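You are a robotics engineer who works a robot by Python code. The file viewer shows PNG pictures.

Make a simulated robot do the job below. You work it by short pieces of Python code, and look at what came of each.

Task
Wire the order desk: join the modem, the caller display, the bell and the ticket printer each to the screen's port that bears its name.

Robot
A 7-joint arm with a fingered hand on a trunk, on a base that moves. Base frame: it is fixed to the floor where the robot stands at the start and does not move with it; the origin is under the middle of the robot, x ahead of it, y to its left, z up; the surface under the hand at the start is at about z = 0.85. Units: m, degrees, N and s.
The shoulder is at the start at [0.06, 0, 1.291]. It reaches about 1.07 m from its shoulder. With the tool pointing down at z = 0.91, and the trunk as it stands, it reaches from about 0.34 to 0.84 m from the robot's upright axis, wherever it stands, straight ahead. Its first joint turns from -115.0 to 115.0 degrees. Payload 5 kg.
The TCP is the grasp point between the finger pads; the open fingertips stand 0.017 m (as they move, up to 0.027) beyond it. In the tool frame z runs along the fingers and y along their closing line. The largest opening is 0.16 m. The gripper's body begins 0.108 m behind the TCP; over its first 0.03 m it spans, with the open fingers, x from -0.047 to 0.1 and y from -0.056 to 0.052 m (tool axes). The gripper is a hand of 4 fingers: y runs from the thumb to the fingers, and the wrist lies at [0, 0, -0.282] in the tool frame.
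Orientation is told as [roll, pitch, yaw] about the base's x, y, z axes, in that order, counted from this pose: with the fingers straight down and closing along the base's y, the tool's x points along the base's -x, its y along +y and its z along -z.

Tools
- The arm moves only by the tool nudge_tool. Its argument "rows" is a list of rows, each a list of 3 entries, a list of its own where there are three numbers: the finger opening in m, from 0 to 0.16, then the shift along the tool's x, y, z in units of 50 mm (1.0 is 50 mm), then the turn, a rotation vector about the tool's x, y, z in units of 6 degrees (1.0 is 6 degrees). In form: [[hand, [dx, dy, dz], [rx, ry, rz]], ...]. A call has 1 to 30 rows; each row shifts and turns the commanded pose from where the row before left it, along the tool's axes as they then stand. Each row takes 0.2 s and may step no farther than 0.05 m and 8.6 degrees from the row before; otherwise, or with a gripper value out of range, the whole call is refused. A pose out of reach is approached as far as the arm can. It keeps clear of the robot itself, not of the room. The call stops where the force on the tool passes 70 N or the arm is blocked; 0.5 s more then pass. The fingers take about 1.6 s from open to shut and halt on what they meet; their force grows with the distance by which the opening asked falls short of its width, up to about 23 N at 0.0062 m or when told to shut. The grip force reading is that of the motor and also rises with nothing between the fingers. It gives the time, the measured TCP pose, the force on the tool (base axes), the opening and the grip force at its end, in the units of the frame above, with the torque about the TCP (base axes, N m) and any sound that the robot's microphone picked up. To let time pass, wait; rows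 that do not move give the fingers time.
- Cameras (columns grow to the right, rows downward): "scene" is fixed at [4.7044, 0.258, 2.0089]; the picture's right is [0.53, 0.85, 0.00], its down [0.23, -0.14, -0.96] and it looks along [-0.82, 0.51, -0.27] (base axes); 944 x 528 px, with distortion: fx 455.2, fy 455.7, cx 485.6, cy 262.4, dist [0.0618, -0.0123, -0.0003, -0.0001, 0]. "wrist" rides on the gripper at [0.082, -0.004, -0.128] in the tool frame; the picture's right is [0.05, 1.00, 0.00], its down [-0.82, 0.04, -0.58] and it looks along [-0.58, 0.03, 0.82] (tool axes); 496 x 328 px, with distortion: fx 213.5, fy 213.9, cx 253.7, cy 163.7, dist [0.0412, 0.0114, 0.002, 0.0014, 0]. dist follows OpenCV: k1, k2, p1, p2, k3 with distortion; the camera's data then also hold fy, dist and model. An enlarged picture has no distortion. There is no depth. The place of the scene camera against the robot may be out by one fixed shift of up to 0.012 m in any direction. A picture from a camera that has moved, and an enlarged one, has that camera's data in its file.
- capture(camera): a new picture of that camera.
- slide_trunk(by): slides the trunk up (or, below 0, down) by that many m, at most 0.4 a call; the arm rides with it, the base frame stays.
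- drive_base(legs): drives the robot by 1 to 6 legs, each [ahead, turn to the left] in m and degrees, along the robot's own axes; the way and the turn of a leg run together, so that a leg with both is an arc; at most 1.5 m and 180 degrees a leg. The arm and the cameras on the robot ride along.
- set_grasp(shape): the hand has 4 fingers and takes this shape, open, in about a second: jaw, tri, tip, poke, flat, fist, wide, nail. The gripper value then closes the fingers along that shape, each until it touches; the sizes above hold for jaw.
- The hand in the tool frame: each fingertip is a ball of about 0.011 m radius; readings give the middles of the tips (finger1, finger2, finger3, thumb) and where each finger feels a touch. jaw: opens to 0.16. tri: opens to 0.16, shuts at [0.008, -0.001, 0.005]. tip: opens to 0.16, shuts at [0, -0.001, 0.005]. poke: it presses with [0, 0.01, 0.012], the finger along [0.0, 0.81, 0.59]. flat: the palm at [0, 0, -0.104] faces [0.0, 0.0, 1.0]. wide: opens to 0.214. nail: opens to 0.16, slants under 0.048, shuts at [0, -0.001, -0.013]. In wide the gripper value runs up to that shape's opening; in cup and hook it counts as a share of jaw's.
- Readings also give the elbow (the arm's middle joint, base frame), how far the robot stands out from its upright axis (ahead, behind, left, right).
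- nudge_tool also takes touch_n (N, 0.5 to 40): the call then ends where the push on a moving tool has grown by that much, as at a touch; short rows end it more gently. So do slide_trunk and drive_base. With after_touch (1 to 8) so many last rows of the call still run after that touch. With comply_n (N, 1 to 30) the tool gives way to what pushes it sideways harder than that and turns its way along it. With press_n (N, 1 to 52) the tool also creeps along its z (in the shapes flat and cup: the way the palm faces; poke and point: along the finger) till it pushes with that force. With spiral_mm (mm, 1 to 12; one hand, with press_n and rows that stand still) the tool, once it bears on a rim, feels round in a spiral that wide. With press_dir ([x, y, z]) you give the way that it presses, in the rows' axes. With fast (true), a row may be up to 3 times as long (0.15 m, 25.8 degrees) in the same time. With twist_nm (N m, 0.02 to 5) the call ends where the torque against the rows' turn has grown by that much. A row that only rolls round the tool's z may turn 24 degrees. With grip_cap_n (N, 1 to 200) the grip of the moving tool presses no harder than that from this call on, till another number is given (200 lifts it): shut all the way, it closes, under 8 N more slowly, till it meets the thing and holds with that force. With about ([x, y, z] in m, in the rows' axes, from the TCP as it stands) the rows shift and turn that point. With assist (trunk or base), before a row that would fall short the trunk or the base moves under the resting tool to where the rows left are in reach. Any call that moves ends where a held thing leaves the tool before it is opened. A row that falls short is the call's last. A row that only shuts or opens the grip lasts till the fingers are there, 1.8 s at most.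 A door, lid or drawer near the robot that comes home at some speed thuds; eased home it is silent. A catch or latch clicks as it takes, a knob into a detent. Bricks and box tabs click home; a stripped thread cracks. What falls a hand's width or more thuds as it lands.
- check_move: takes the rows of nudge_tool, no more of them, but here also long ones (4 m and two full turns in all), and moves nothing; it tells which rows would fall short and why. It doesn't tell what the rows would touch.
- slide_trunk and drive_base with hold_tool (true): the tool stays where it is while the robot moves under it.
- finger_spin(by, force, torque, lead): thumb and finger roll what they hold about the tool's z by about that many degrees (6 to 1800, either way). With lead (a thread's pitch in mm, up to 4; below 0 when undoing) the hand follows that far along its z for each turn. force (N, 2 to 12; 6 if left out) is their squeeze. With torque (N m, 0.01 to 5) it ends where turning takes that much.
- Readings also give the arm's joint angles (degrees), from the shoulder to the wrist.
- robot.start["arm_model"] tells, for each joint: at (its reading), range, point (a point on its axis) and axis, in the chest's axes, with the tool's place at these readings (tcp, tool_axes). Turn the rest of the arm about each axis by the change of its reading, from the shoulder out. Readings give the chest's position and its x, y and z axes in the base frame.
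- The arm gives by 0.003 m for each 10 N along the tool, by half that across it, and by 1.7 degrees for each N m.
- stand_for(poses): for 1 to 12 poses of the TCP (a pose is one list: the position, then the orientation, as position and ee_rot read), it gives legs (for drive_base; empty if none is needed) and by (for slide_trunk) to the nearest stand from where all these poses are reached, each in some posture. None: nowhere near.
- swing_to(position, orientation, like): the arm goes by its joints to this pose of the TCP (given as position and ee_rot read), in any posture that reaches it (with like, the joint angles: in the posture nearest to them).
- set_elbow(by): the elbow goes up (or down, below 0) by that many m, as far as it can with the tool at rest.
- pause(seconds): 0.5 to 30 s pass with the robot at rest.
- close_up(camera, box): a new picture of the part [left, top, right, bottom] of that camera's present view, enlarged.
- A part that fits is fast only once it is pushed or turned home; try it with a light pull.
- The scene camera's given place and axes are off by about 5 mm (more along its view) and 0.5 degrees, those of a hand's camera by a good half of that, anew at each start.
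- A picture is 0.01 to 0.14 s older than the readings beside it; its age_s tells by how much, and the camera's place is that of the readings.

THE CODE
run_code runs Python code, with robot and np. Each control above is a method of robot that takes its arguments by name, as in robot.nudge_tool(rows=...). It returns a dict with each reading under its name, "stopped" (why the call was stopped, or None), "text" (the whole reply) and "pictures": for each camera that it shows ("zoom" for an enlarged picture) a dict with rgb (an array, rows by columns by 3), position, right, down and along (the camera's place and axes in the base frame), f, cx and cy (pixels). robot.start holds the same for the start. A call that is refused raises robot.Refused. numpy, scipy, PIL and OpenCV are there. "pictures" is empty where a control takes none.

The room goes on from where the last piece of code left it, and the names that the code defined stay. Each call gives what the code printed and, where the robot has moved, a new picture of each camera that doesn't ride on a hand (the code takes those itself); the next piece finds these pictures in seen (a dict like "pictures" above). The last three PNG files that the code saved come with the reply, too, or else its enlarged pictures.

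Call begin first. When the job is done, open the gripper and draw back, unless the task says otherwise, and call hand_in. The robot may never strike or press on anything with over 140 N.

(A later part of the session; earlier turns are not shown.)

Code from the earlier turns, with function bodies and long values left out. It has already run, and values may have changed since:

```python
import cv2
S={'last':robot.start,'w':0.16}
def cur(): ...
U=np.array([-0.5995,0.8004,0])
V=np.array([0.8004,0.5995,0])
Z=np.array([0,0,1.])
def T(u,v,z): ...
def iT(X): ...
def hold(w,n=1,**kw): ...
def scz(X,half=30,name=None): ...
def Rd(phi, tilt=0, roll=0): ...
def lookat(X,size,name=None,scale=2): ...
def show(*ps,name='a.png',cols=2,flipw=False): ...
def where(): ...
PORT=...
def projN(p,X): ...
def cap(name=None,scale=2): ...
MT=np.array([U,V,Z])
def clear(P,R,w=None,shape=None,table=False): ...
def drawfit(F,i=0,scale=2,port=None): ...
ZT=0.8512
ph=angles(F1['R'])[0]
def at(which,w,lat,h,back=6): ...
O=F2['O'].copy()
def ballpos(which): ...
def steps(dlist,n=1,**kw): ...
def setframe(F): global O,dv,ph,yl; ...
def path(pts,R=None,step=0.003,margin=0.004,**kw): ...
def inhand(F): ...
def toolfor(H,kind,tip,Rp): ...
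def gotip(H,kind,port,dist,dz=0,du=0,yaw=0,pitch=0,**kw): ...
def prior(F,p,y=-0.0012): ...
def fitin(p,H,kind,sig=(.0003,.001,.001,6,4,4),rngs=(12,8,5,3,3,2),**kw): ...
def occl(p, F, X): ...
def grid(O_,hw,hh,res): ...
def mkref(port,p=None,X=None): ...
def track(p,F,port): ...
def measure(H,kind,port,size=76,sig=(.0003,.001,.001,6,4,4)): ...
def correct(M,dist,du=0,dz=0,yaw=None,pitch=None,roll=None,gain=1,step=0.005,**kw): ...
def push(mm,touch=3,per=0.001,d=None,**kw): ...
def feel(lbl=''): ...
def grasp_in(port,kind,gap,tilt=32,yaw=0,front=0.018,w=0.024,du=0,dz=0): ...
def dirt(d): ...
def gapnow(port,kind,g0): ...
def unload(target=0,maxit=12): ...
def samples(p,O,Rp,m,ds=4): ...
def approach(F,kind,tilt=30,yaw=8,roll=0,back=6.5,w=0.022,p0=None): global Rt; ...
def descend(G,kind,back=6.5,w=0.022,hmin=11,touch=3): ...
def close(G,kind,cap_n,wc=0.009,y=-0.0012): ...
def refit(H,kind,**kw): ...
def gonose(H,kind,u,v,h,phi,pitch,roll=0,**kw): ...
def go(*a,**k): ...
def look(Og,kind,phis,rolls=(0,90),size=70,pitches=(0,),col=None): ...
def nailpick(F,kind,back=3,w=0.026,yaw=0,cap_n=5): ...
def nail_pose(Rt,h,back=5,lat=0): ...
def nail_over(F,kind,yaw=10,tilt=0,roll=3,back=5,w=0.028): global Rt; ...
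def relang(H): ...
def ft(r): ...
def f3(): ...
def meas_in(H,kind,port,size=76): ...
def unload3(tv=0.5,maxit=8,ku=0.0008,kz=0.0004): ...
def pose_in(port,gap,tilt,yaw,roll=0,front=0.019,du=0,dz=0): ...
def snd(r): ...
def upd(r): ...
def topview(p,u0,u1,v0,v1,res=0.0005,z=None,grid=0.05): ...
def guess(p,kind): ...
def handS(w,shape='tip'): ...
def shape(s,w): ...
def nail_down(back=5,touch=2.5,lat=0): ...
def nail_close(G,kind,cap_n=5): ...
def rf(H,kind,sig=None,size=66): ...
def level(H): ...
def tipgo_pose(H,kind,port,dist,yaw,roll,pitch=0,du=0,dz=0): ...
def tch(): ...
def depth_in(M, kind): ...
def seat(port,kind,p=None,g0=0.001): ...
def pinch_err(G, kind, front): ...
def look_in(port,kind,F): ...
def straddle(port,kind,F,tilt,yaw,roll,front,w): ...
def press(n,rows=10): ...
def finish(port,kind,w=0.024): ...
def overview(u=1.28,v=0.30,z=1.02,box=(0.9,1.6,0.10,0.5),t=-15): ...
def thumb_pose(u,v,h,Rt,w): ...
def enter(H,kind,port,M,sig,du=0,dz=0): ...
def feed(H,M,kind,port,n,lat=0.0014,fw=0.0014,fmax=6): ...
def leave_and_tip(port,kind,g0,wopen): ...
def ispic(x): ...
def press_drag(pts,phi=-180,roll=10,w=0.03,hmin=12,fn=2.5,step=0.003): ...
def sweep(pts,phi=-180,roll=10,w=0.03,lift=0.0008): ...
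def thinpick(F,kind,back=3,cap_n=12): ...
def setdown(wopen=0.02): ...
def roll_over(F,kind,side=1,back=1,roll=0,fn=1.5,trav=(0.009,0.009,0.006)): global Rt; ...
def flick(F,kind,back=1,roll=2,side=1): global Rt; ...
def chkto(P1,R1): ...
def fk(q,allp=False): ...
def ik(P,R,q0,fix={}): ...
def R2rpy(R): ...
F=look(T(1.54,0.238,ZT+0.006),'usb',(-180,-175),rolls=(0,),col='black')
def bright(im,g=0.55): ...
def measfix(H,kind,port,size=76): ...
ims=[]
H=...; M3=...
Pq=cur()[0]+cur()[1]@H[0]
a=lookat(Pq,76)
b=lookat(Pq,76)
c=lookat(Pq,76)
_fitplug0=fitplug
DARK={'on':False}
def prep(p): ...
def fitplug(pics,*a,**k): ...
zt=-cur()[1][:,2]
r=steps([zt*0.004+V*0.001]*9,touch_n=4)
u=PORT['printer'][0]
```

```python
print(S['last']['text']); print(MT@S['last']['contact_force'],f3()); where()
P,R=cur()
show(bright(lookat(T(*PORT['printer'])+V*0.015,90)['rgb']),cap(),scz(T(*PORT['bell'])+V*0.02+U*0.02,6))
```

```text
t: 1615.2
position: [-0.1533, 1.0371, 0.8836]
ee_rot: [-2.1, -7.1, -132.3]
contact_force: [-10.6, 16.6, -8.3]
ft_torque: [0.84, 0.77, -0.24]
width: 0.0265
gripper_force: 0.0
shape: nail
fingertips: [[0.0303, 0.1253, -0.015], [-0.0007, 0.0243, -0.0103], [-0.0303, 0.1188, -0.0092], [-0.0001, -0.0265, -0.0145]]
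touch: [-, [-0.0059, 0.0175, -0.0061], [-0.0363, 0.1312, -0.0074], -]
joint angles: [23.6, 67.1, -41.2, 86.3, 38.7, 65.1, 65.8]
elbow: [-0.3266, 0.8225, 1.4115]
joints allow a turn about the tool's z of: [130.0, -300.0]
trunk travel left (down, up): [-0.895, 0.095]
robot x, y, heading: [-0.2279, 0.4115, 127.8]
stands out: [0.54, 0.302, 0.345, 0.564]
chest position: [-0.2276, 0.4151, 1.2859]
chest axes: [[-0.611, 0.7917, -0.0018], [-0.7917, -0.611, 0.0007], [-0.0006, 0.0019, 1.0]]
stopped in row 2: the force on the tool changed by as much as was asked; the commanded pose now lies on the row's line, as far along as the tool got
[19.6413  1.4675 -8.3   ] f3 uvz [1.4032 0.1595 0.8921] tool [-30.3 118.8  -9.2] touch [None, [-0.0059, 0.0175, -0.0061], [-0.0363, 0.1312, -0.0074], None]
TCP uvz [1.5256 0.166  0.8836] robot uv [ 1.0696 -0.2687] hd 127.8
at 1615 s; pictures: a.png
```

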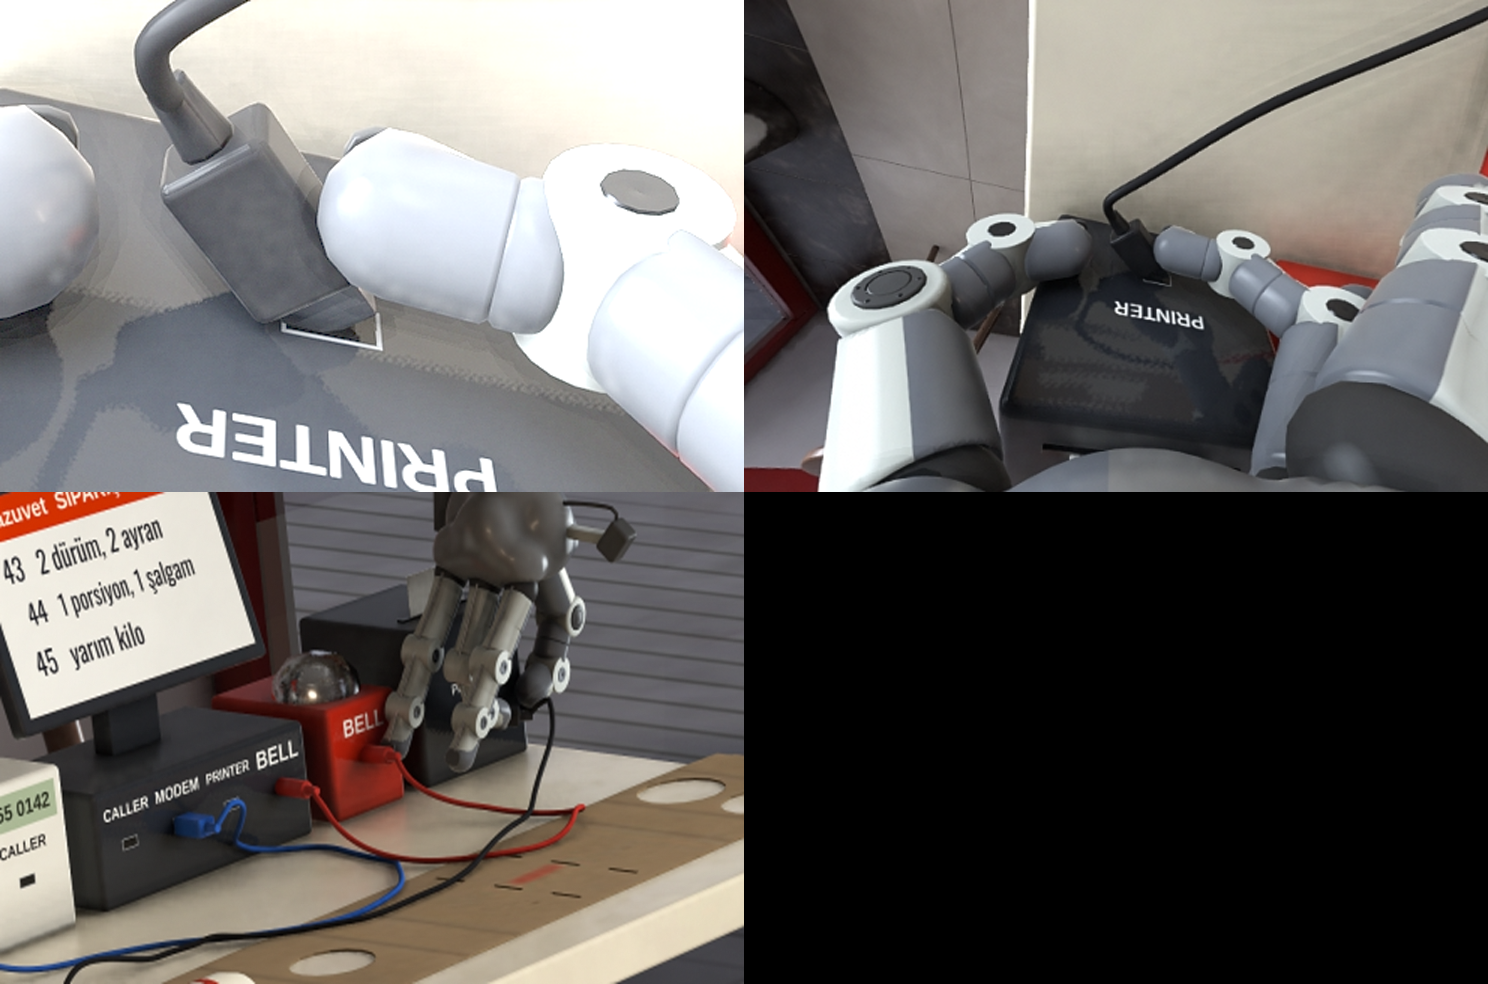

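```python
r=hold(0.0,4,grip_cap_n=5); print(r['stopped'],ft(r),tch(),np.round(MT@r['contact_force'],1)); where()
a=lookat(T(*PORT['printer'])+V*0.015,90)
r=hold(0.0,5,grip_cap_n=7); print(r['stopped'],ft(r),tch(),np.round(MT@r['contact_force'],1)); where()
show(bright(a['rgb']),bright(lookat(T(*PORT['printer'])+V*0.015,90)['rgb']),cap(),scz(T(*PORT['bell'])+V*0.02+U*0.02,6))
```

```text
None w 0.0027 g 5.2 f1 [30.5, 100.9, 2.0] f2 [0.0, 14.8, -12.5] f3 [-30.3, 102.1, 1.7] th [0.1, -7.8, -15.1] [None, None, [-40, 100, 2], None] [-1.5  1.1 -0.2]
TCP uvz [1.5142 0.1662 0.8859] robot uv [ 1.0696 -0.2687] hd 127.8
None w 0.0020 g 6.7 f1 [30.1, 95.0, 3.4] f2 [0.0, 13.6, -13.4] f3 [-30.0, 97.3, 2.3] th [0.7, -6.8, -16.6] [None, None, [-39, 96, 4], None] [-0.8  3.1  0.4]
TCP uvz [1.514  0.1666 0.886 ] robot uv [ 1.0696 -0.2687] hd 127.8
at 1622 s; pictures: scene, a.png
```

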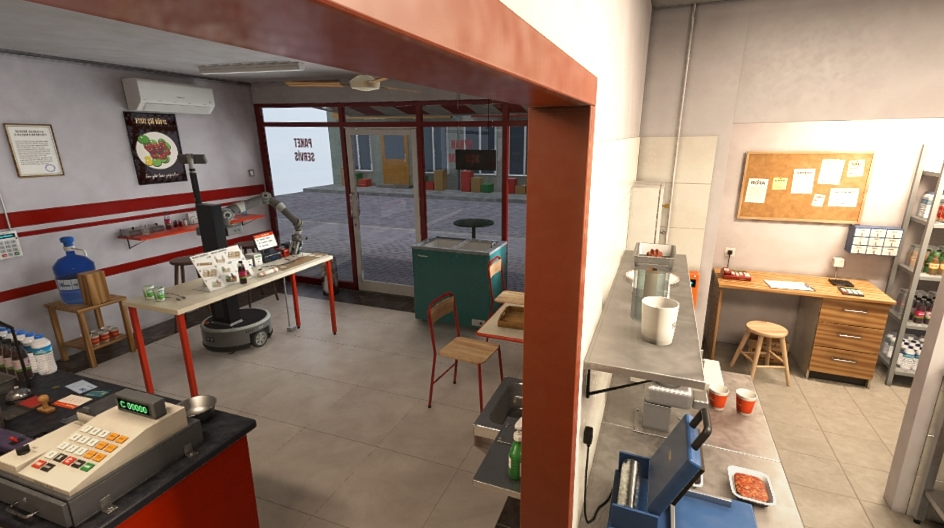

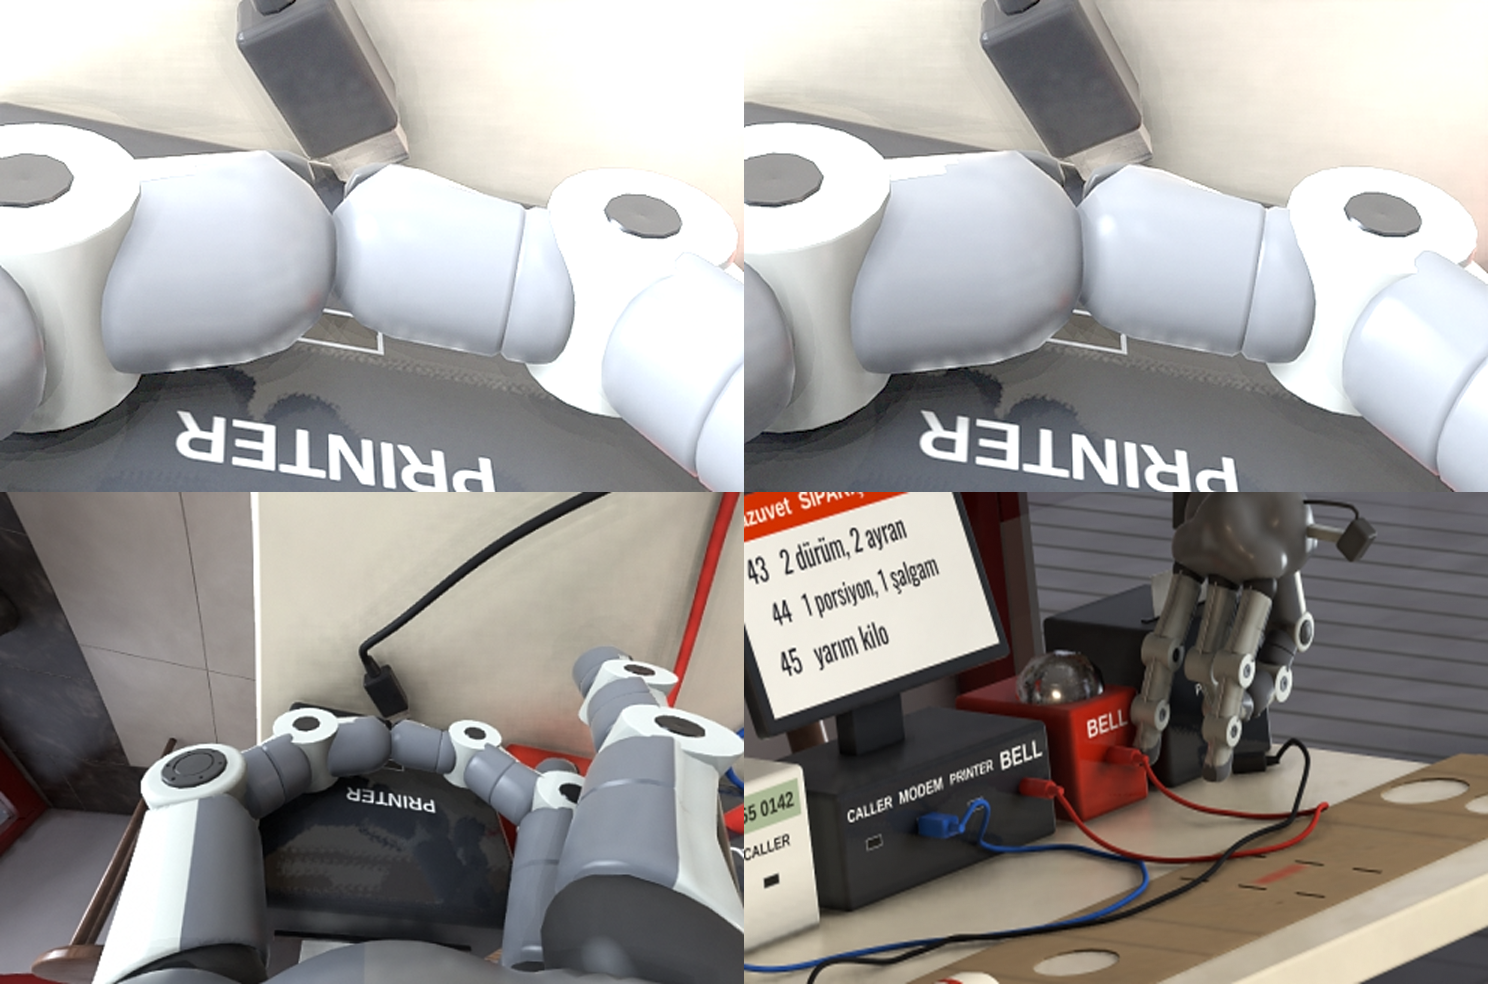

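```python
r=steps([V*0.002+Z*0.001]*5); r=steps([V*0.003+Z*0.005]*8); print(tch(),r['contact_force']); where()
hold(0.03,5)
go(1.50,0.24,0.96,Rd(-180,0),margin=0.003,ang=4)
shape('tip',0.05)
ub=PORT['bell'][0]; DARK['on']=False
go(ub,0.205,0.935,Rd(-180,-6),margin=0.003,ang=5); upd(robot.pause(seconds=0.5)); Fb=seat('bell','red'); a=cap()
go(1.51,0.215,0.925,Rd(-180,-3),margin=0.003); upd(robot.pause(seconds=0.5))
F=look(T(1.512,0.172,ZT+0.006),'usb',(-160,-150,150,160),rolls=(0,),col='black',size=60)
show(Fb['im'],a,bright(drawfit(F)),cap())
```

```text
[None, None, None, None] [0.5, 0.0, 0.7]
TCP uvz [1.5127 0.2002 0.9293] robot uv [ 1.0696 -0.2687] hd 127.8
go [1.501  0.24   0.9613] clr 0.0373 thumb printer F [-1.3, -0.2, 0.4] J [24, 64, -50, 85, 36, 67, 75]  
tip 0.0502
go [1.3867 0.2045 0.9348] clr 0.0187 f3 sbase F [-0.6, -1.1, 0.0] J [24, 56, -47, 109, 51, 45, 61]  
bell gap body-face mm -1.25 ray shift -1.4 [179.   -5.2   0. ] 0.94 0.94 port [1.3855 0.1483 0.8937]
go [1.5077 0.2153 0.9248] clr 0.0193 f3 sbase F [0.2, 0.3, 0.3] J [19, 65, -48, 90, 42, 58, 77]  
O [1.5088 0.1659 0.8563] phi,pitch(down+),roll [-138.7   -0.9   -2.3] score 0.88 sd [0.29 0.17 0.54] [0.8 0.7 0.3]
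at 1638 s; pictures: scene, a.png
```

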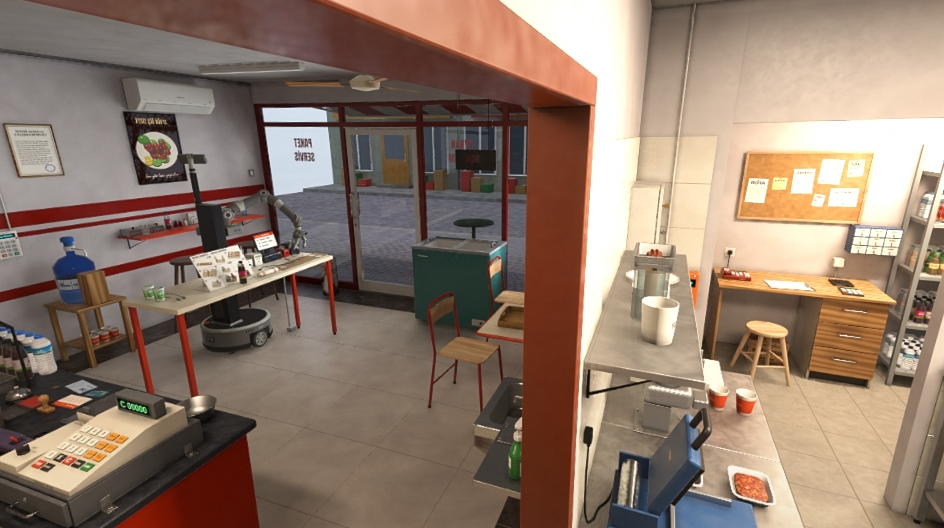

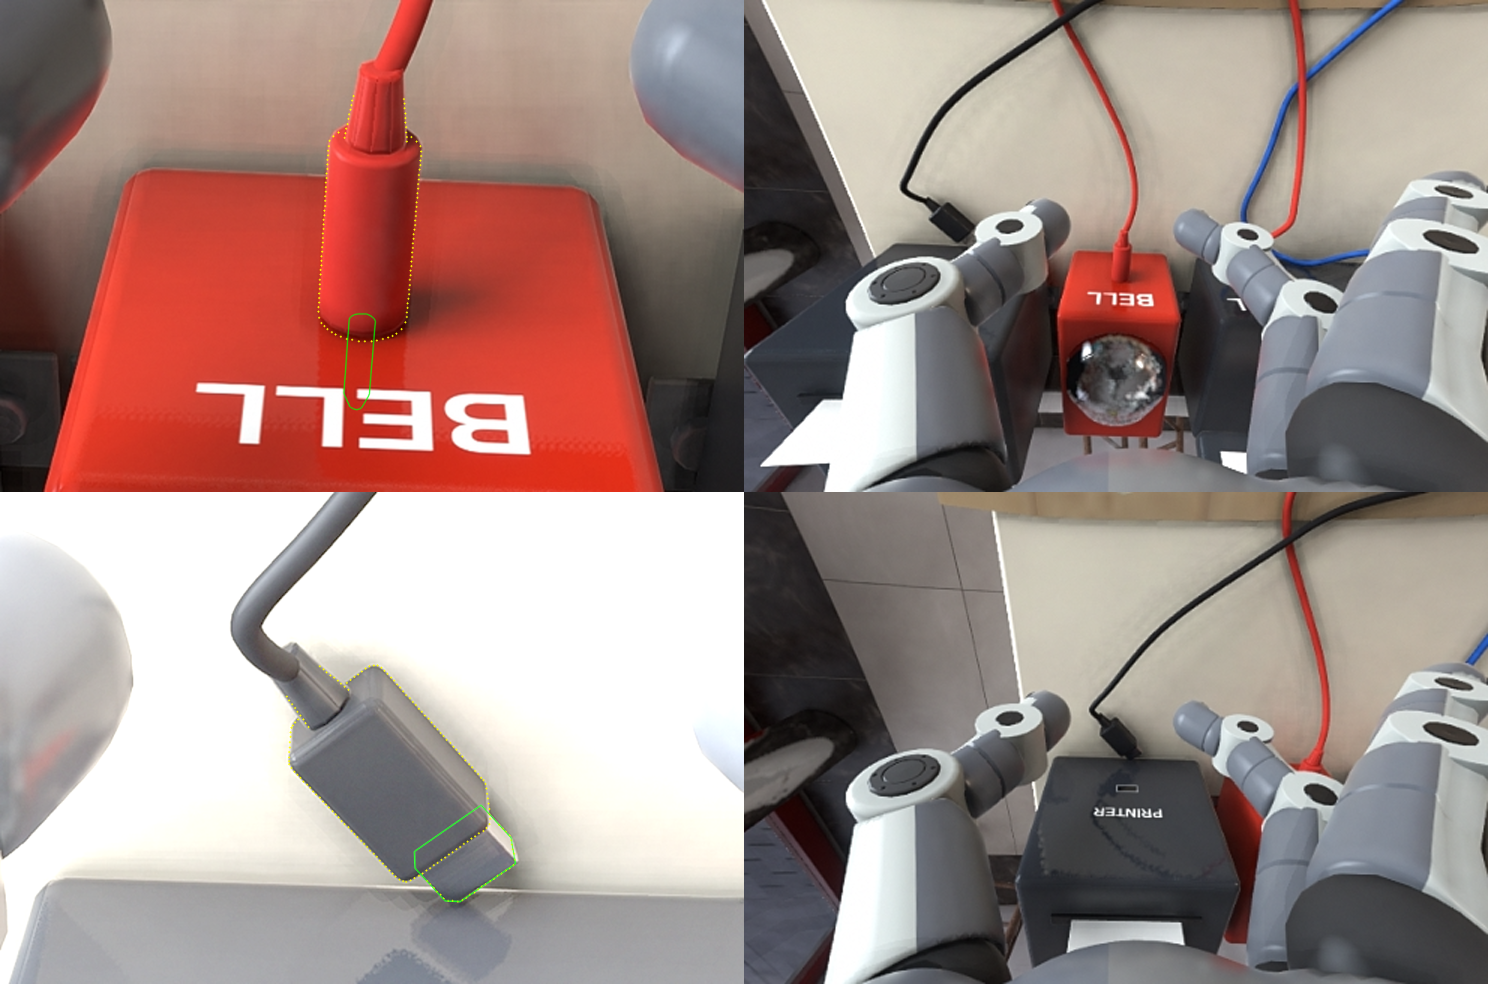

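```python
setframe(F)
for phi in(-180,-200,-160):
  for t in(15,25,35):
    for roll in (8,15):
        Rt=Rd(phi,t,roll); Pq=at('t',0.03,0,24,4); print(phi,t,roll,[(float(c[0]),c[1],c[2]) for c in clear(Pq,Rt,0.03,table=True)[:3]])
```

```text
-180 15 8 [(-0.0113, 'f3', 'bell'), (0.0075, 'thumb', 'printer'), (0.009, 'f2', 'printer')]
-180 15 15 [(-0.0063, 'f3', 'dome'), (0.0075, 'thumb', 'printer'), (0.009, 'f2', 'printer')]
-180 25 8 [(-0.0101, 'f3', 'bell'), (0.0075, 'thumb', 'printer'), (0.0087, 'f2', 'printer')]
-180 25 15 [(-0.0016, 'f3', 'dome'), (0.0075, 'thumb', 'printer'), (0.0087, 'f2', 'printer')]
-180 35 8 [(-0.0047, 'f3', 'bell'), (0.0076, 'thumb', 'printer'), (0.0084, 'f2', 'printer')]
-180 35 15 [(0.0038, 'f3', 'dome'), (0.0076, 'thumb', 'printer'), (0.0084, 'f2', 'printer')]
-200 15 8 [(-0.0123, 'f3', 'dome'), (-0.0103, 'f1', 'bell'), (-0.0094, 'f2', 'printer')]
-200 15 15 [(-0.012, 'f3', 'dome'), (-0.009, 'f2', 'printer'), (-0.0086, 'f1', 'bell')]
-200 25 8 [(-0.0123, 'f3', 'dome'), (-0.0096, 'f2', 'printer'), (-0.0094, 'f1', 'bell')]
-200 25 15 [(-0.012, 'f3', 'dome'), (-0.0093, 'f2', 'printer'), (-0.008, 'f1', 'bell')]
-200 35 8 [(-0.0123, 'f3', 'dome'), (-0.0099, 'f2', 'printer'), (-0.0096, 'f1', 'bell')]
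-200 35 15 [(-0.012, 'f3', 'dome'), (-0.0095, 'f2', 'printer'), (-0.0084, 'f1', 'bell')]
-160 15 8 [(0.0018, 'thumb', 'printer'), (0.0124, 'thumb', 'table'), (0.02, 'f2', 'table')]
-160 15 15 [(0.0005, 'thumb', 'printer'), (0.0124, 'thumb', 'table'), (0.0218, 'f3', 'printer')]
-160 25 8 [(0.0072, 'thumb', 'printer'), (0.0124, 'thumb', 'table'), (0.0201, 'f2', 'table')]
-160 25 15 [(0.0065, 'thumb', 'printer'), (0.0124, 'thumb', 'table'), (0.0266, 'f2', 'table')]
-160 35 8 [(0.0075, 'thumb', 'printer'), (0.0124, 'thumb', 'table'), (0.0203, 'f2', 'table')]
-160 35 15 [(0.0075, 'thumb', 'printer'), (0.0124, 'thumb', 'table'), (0.0264, 'f2', 'printer')]
at 1638 s; pictures: none, as the robot has not moved
```

```python
Rt=Rd(-160,30,10); w_=0.03
go(*iT(at('t',w_,0,60,3)+V*0.01),Rt,w=w_,margin=0.003,ang=4)
go(*iT(at('t',w_,0,33,3)),margin=0.003,step=0.008)
r=path([at('t',w_,0,20,3)],step=0.001,touch_n=1.5,margin=0.002); print(r['stopped'],ballpos('t'),tch(),r['contact_force'])
a=lookat(O,80)
d=U*0.015+V*0.07
r=steps([d/28]*28,press_n=2,press_dir=dirt(-Z)); print(r['stopped'],r['contact_force'],tch(),ballpos('t'))
b=lookat(O+d,80)
steps([Z*0.006]*7)
go(1.525,0.24,0.93,Rd(-180,0),margin=0.003,ang=4)
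F=look(O+d,'usb',(-180,-160,-140),rolls=(0,),col='black',size=70)
show(a,b,drawfit(F),cap())
```

```text
go [1.4861 0.1906 0.9189] clr 0.0134 thumb printer F [0.6, 0.1, 0.5] J [37, 80, -40, 51, 0, 112, 58]  
go [1.4871 0.1785 0.8918] clr 0.0067 thumb printer F [-0.2, 0.4, 0.4] J [36, 82, -39, 52, 3, 109, 60]  
stopped in row 9: the force on the tool changed by as much as was asked; the commanded pose now lies on the row's line, as far along as the tool got [ 1.2 27.7  1.6] [None, None, None, [8, -31, 19]] [-0.1, 0.4, 2.3]
None [0.9, 0.3, 0.3] [None, None, None, None] [25.  19.  46.9]
go [1.5257 0.2403 0.928 ] clr 0.0465 f3 plug_bell F [0.0, 0.9, -0.7] J [26, 67, -45, 79, 34, 65, 80]  
O [1.5387 0.2067 0.8572] phi,pitch(down+),roll [-166.2   17.3    4.2] score 0.41 sd [0.93 0.41 1.61] [1.8 2.9 0.8]
at 1653 s; pictures: scene, a.png
```

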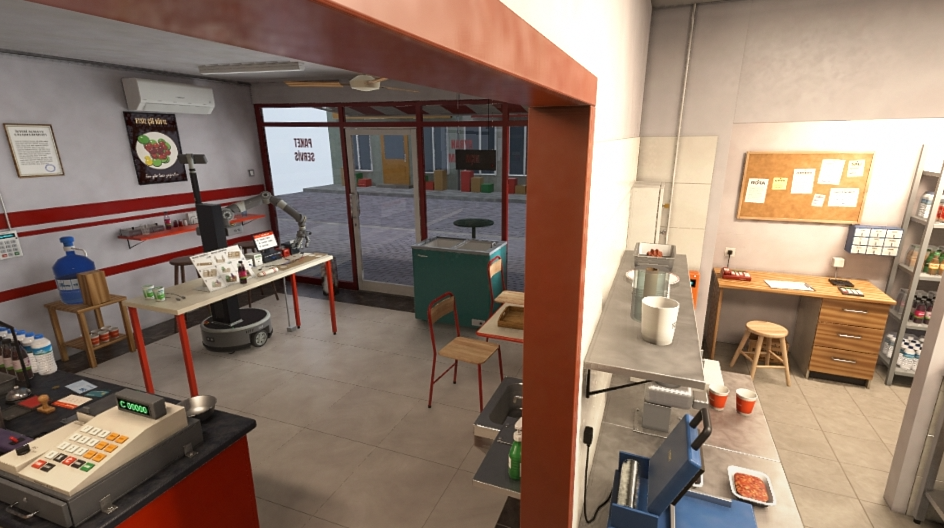

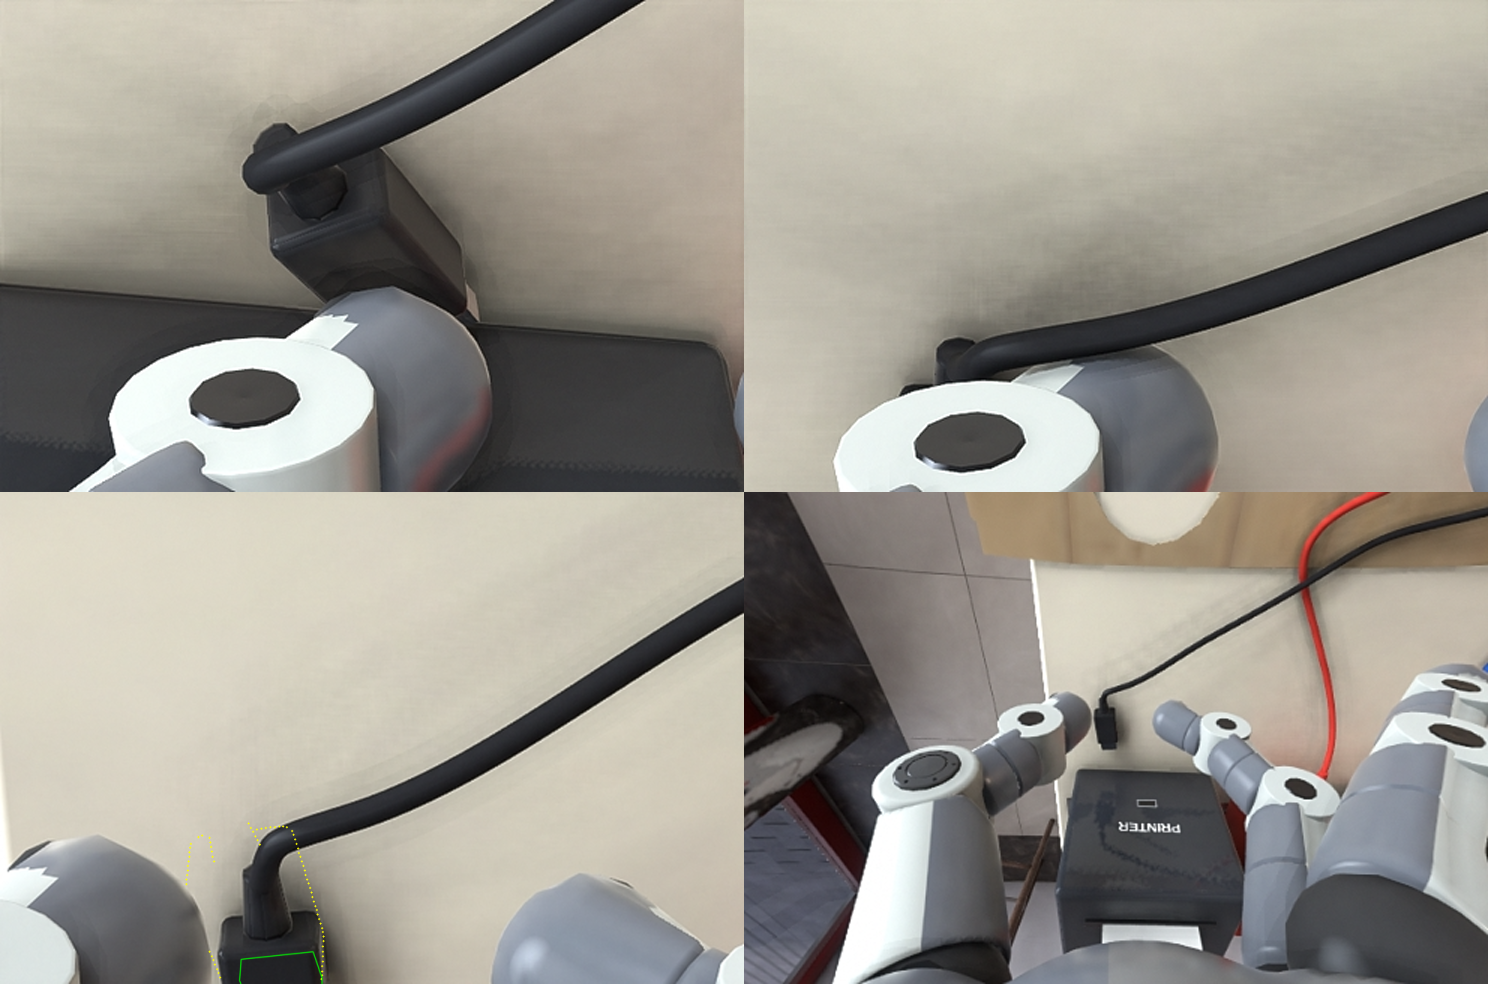

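```python
go(1.535,0.235,0.96,margin=0.003)
shape('nail',0.03)
go(1.538,0.215,0.925,Rd(-180,-3),margin=0.003)
F=look(T(1.538,0.19,ZT+0.006),'usb',(-180,-172,-188),rolls=(0,),col='black',size=60)
setframe(F)
for yaw,tilt,roll in((10,5,7),(10,10,7),(14,10,7)):
    Rt=Rd(ph+yaw,tilt,roll); print(yaw,tilt,roll,[(float(c[0]),c[1],c[2]) for c in clear(nail_pose(Rt,12,7),Rt,0.028,'nail',table=True)[:6]])
show(drawfit(F),cap())
```

```text
go [1.5348 0.2355 0.9604] clr 0.0509 f3 printer F [-0.1, 0.0, -0.1] J [24, 64, -46, 80, 31, 68, 81]  
nail 0.0322
go [1.5381 0.216  0.9269] clr 0.0222 f3 printer F [0.2, 0.6, 0.1] J [20, 65, -45, 86, 38, 58, 83]  
O [1.5354 0.1908 0.855 ] phi,pitch(down+),roll [-172.    -1.7    0.5] score 0.83 sd [0.24 0.06 0.49] [0.7 0.7 0.2]
10 5 7 [(-0.0025, 'thumb', 'table'), (0.0049, 'f2', 'table'), (0.0066, 'palm', 'printer'), (0.0164, 'f1', 'table'), (0.0216, 'f3', 'table'), (0.0217, 'f3', 'printer')]
10 10 7 [(-0.0025, 'thumb', 'table'), (0.0049, 'f2', 'table'), (0.0139, 'f1', 'table'), (0.0162, 'palm', 'printer'), (0.0241, 'f3', 'plug_bell'), (0.0242, 'f3', 'table')]
14 10 7 [(-0.0025, 'thumb', 'table'), (0.0049, 'f2', 'table'), (0.0137, 'palm', 'printer'), (0.0139, 'f1', 'table'), (0.0242, 'f3', 'table'), (0.0244, 'thumb', 'printer')]
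at 1659 s; pictures: scene, a.png
```

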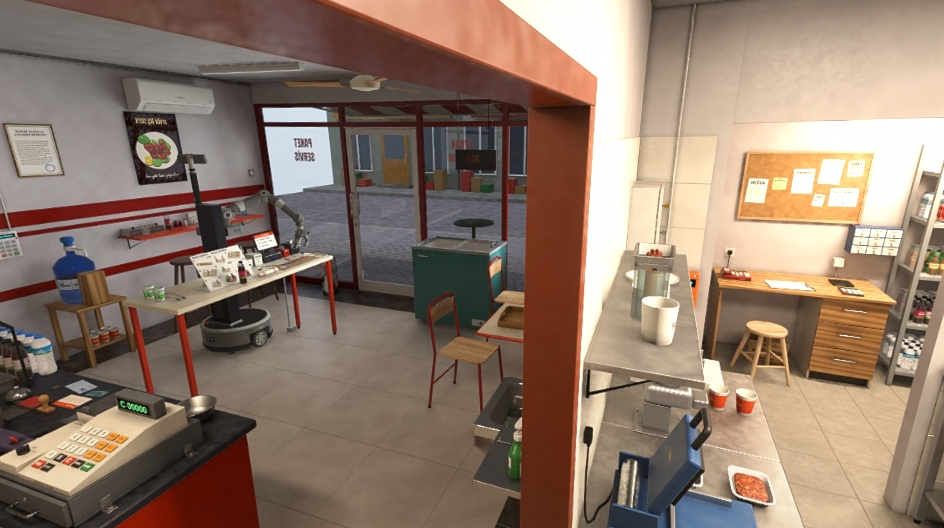

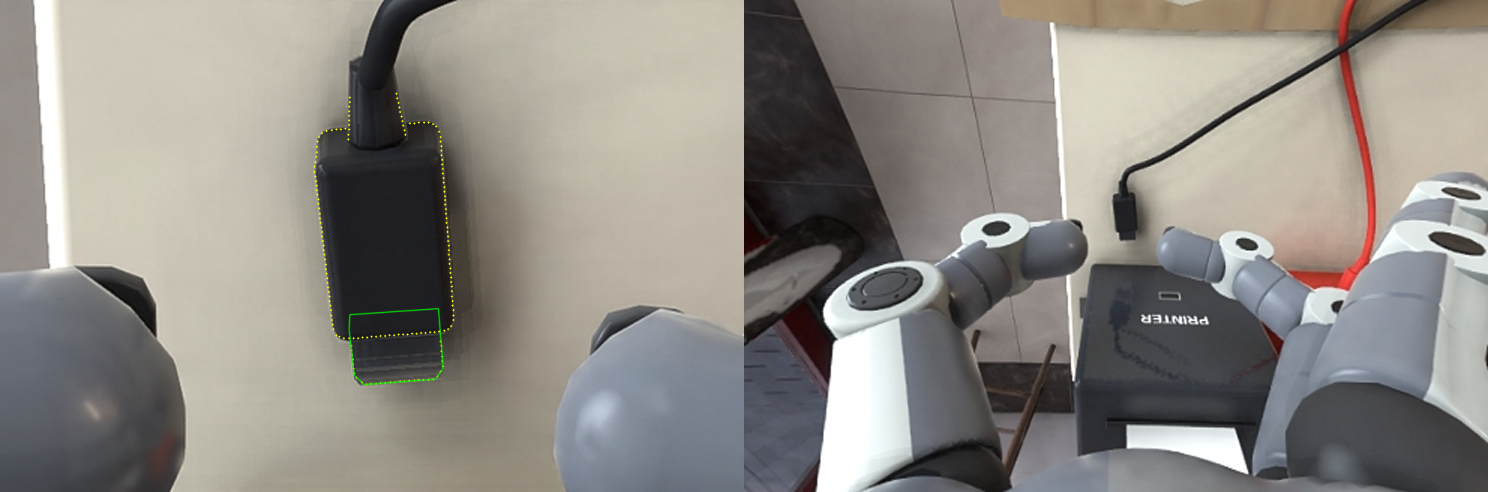

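```python
G=nail_over(F,'usb',yaw=12,tilt=9,roll=6,back=7,w=0.028)
r=nail_down(7); print(ft(r))
A=nail_close(G,'usb'); H=inhand(A)
r=hold(0.016,4); print(ft(r),tch())
r=hold(0.021,4); print(ft(r),tch())
a=lookat(O,70)
zt=-cur()[1][:,2]
for i in range(3):
    r=steps([zt*0.004+V*0.001]*3); print(ft(r),tch())
upd(robot.pause(seconds=3)); print(ft(S['last']))
show(drawfit(A),a,lookat(O,70))
```

```text
go [1.5333 0.1951 0.8799] clr 0.0249 f3 printer F [-0.5, -0.1, 0.2] J [26, 73, -40, 71, 22, 73, 69]  
O [1.5347 0.1903 0.8552] phi,pitch(down+),roll [-172.3   -1.1    0.6] score 0.84 sd [0.45 0.42 0.51] [0.4 0.3 0.1]
go [1.5318 0.1979 0.8586] clr 0.017 palm printer F [0.5, -0.4, 0.5] J [27, 75, -40, 70, 23, 72, 70]  
stopped in row 10: t [1.5326 0.197  0.8519] [0.8, -0.9, 1.9] [None, None, None, [0.0079, -0.028, -0.002]] [-24.7  11.4   3. ] [24.8 15.2 12.8]
w 0.0271 g 0.0 f1 [29.8, 121.3, -10.6] f2 [-0.2, 24.0, -12.1] f3 [-30.5, 124.9, -15.0] th [0.5, -26.5, -13.9]
w 0.0116 g 4.7 f1 [29.7, 107.3, -1.7] f2 [0.0, 14.1, -12.1] f3 [-30.4, 110.6, -3.9] th [0.3, -19.2, -13.9] [[0.0326, 0.1056, 0.0076], [0.0015, 0.0069, -0.0108], None, [-0.0011, -0.0137, -0.0068]] [0.0, -0.6, 3.4] [-17.8  11.    3.6] [14.9 12.9 10.1] [1.5327 0.1962 0.8507]
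O [1.5333 0.1903 0.8556] phi,pitch(down+),roll [-168.6   -0.8    0.1] score 0.84 sd [0.25 0.1  0.29] [0.5 0.3 0.2]
[-5.7 -2.3 -4.2] [8.3 8.2 6.4]
w 0.0154 g 0.1 f1 [29.8, 108.0, -1.2] f2 [-0.6, 17.5, -12.3] f3 [-30.4, 110.6, -3.9] th [0.0, -22.8, -13.5] [[32, 107, 8], None, None, [8, -23, -3]]
w 0.0209 g 0.0 f1 [29.9, 106.8, -0.9] f2 [0.4, 19.0, -11.2] f3 [-30.4, 110.6, -3.9] th [-0.1, -25.4, -13.3] [[31, 106, 9], None, None, [7, -27, -2]]
w 0.0208 g 0.1 f1 [29.3, 119.4, -9.1] f2 [0.3, 20.8, -10.5] f3 [-30.0, 121.0, -11.9] th [-1.7, -23.1, -13.5] [None, None, None, None]
w 0.0207 g 0.1 f1 [29.9, 124.8, -15.2] f2 [0.3, 20.8, -10.5] f3 [-30.3, 124.5, -15.2] th [0.2, -23.8, -14.1] [None, None, None, None]
w 0.0207 g 0.0 f1 [29.9, 124.8, -15.2] f2 [0.3, 20.8, -10.5] f3 [-30.3, 124.5, -15.2] th [0.2, -23.8, -14.1] [None, None, None, None]
w 0.0207 g 0.0 f1 [29.9, 124.8, -15.2] f2 [0.3, 20.8, -10.5] f3 [-30.3, 124.5, -15.2] th [0.2, -23.8, -14.1]
at 1677 s; pictures: scene, a.png
```

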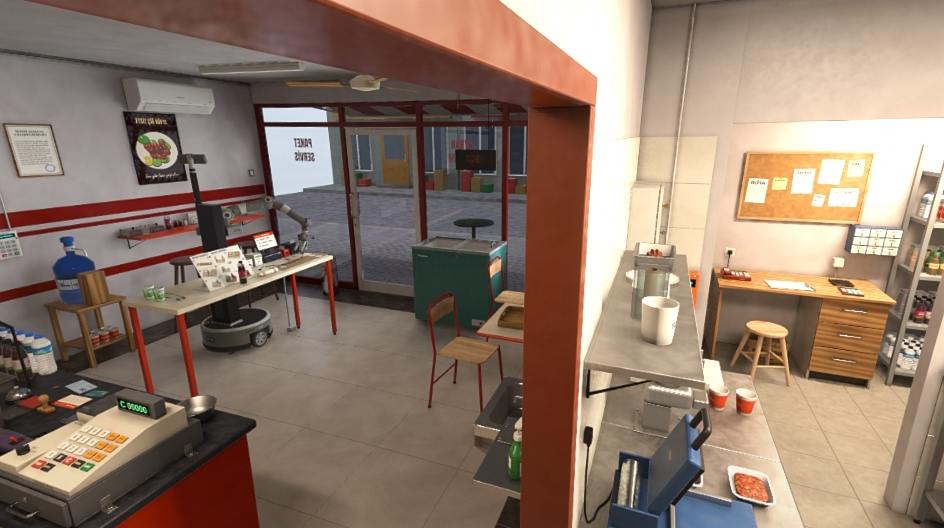

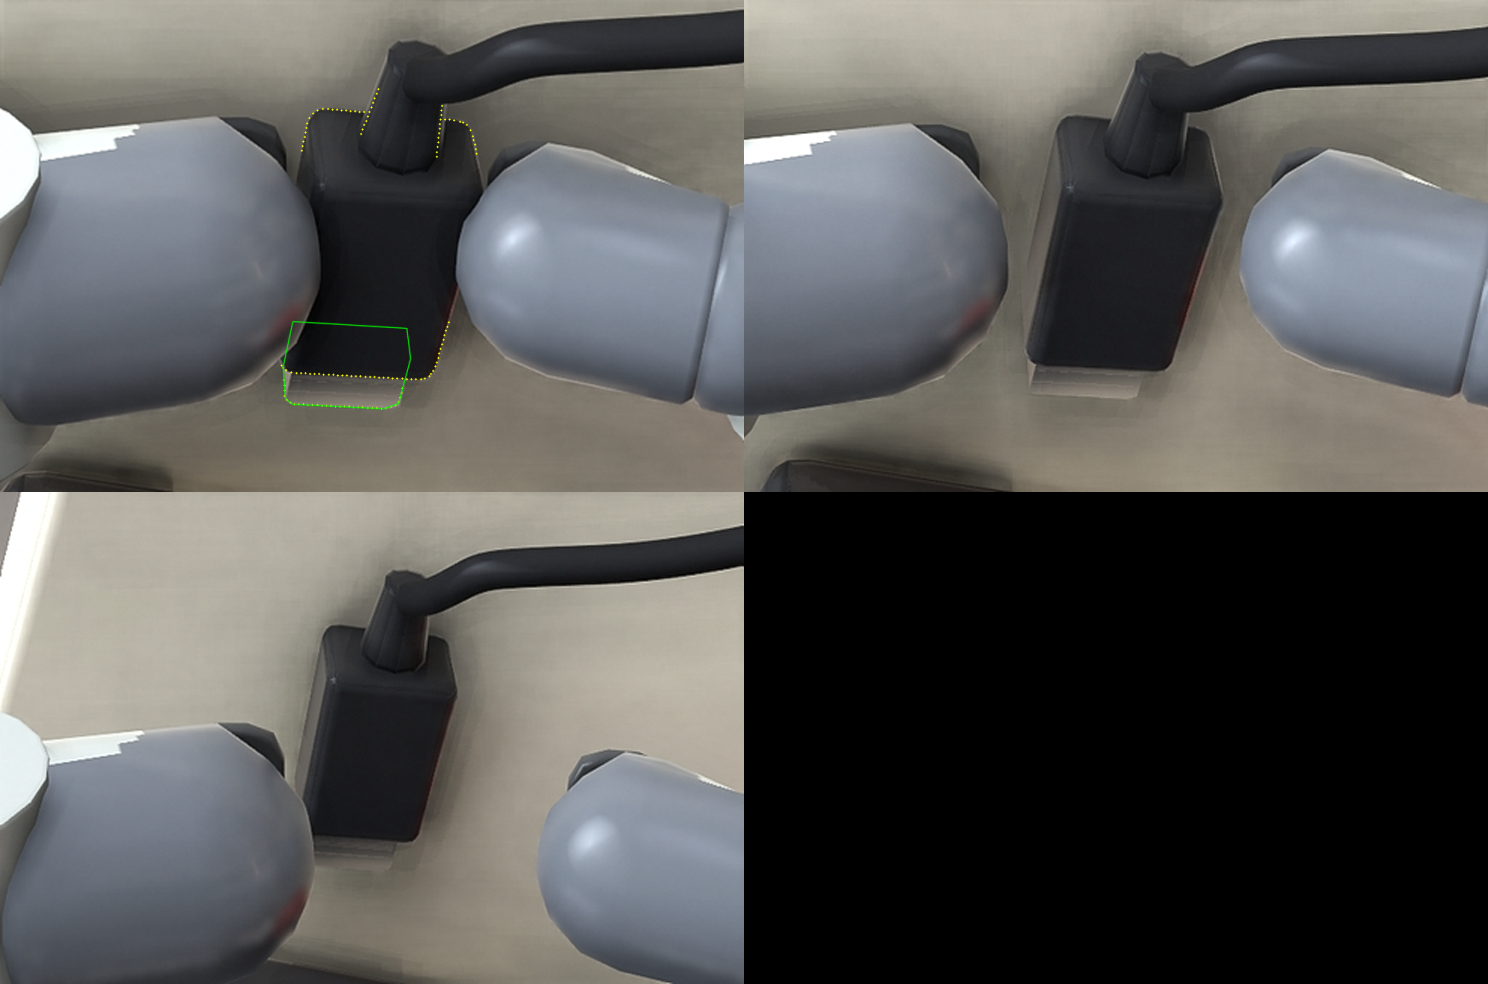

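```python
F=look(O,'usb',(-170,),rolls=(0,),col='black',size=60)
G=nail_over(F,'usb',yaw=12,tilt=9,roll=6,back=7,w=0.028)
r=nail_down(7)
A=nail_close(G,'usb'); H=inhand(A)
r=steps([Z*0.0007]*2); print(ft(r),tch())
r=hold(0.0165,5); print(ft(r),tch())
upd(robot.pause(seconds=3)); print(ft(S['last']))
a=lookat(O,70)
zt=-cur()[1][:,2]
for i in range(3):
    r=steps([zt*0.004+V*0.001]*3); print(ft(r),tch())
upd(robot.pause(seconds=3)); print(ft(S['last']))
show(drawfit(A),a,lookat(O,70))
```

```text
O [1.5343 0.1897 0.8564] phi,pitch(down+),roll [-169.8   -1.2    0.1] score 0.85 sd [0.35 0.11 0.44] [0.6 0.6 0.2]
go [1.5323 0.1944 0.8786] clr 0.0229 thumb printer F [-0.6, -0.3, -0.9] J [26, 72, -40, 72, 22, 72, 68]  
O [1.5338 0.1899 0.8553] phi,pitch(down+),roll [-169.8   -1.5   -0.2] score 0.85 sd [0.46 0.43 0.5 ] [0.4 0.4 0.1]
go [1.5334 0.1966 0.8603] clr 0.0152 palm printer F [0.3, -0.4, 0.4] J [27, 75, -39, 70, 22, 71, 68]  
stopped in row 12: t [1.5321 0.1958 0.8516] [0.0, -0.3, 1.0] [None, None, None, [0.008, -0.0277, -0.0022]] [-25.   11.6   1.8] [25.6 13.5 12.1]
w 0.0119 g 5.3 f1 [30.0, 106.1, -1.3] f2 [-0.1, 15.4, -12.3] f3 [-29.3, 100.2, 1.5] th [0.3, -19.8, -13.7] [[0.0319, 0.1045, 0.0081], [0.0007, 0.0068, -0.0113], None, [-0.0019, -0.0116, -0.0067]] [0.9, 0.2, 3.3] [-18.6  10.7   4.4] [15.9 13.3 11.1] [1.5324 0.1967 0.8507]
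O [1.5329 0.1907 0.8553] phi,pitch(down+),roll [-165.9   -0.9    0.2] score 0.90 sd [0.24 0.1  0.28] [0.5 0.3 0.2]
[-5.6 -2.5 -4.2] [8.  8.1 6.5]
w 0.0115 g 5.5 f1 [29.8, 105.3, 0.1] f2 [-0.1, 15.4, -12.3] f3 [-29.3, 100.2, 1.5] th [0.3, -19.8, -13.7] [[32, 104, 9], [2, 7, -10], None, [-2, -10, -10]]
w 0.0148 g 0.1 f1 [29.7, 103.5, -3.3] f2 [0.4, 17.1, -12.6] f3 [-29.3, 100.2, 1.5] th [0.1, -21.5, -14.2] [None, None, None, [-2, -9, -12]]
w 0.0148 g 0.1 f1 [30.6, 106.2, 0.5] f2 [0.4, 17.1, -12.6] f3 [-29.3, 100.2, 1.5] th [0.1, -21.5, -14.2]
w 0.0166 g 0.1 f1 [29.9, 120.0, -11.4] f2 [-0.1, 19.0, -10.9] f3 [-29.6, 121.2, -11.1] th [0.1, -21.5, -14.2] [None, None, None, None]
w 0.0166 g 0.0 f1 [29.9, 121.9, -13.7] f2 [-0.1, 19.0, -10.9] f3 [-29.4, 124.5, -15.6] th [0.1, -21.5, -14.2] [None, None, None, None]
w 0.0167 g 0.0 f1 [29.9, 121.9, -13.7] f2 [-0.1, 19.0, -10.9] f3 [-29.4, 124.5, -15.6] th [0.1, -21.5, -14.2] [None, None, None, None]
w 0.0167 g 0.0 f1 [29.9, 121.9, -13.7] f2 [-0.1, 19.0, -10.9] f3 [-29.4, 124.5, -15.6] th [0.1, -21.5, -14.2]
at 1698 s; pictures: scene, a.png
```

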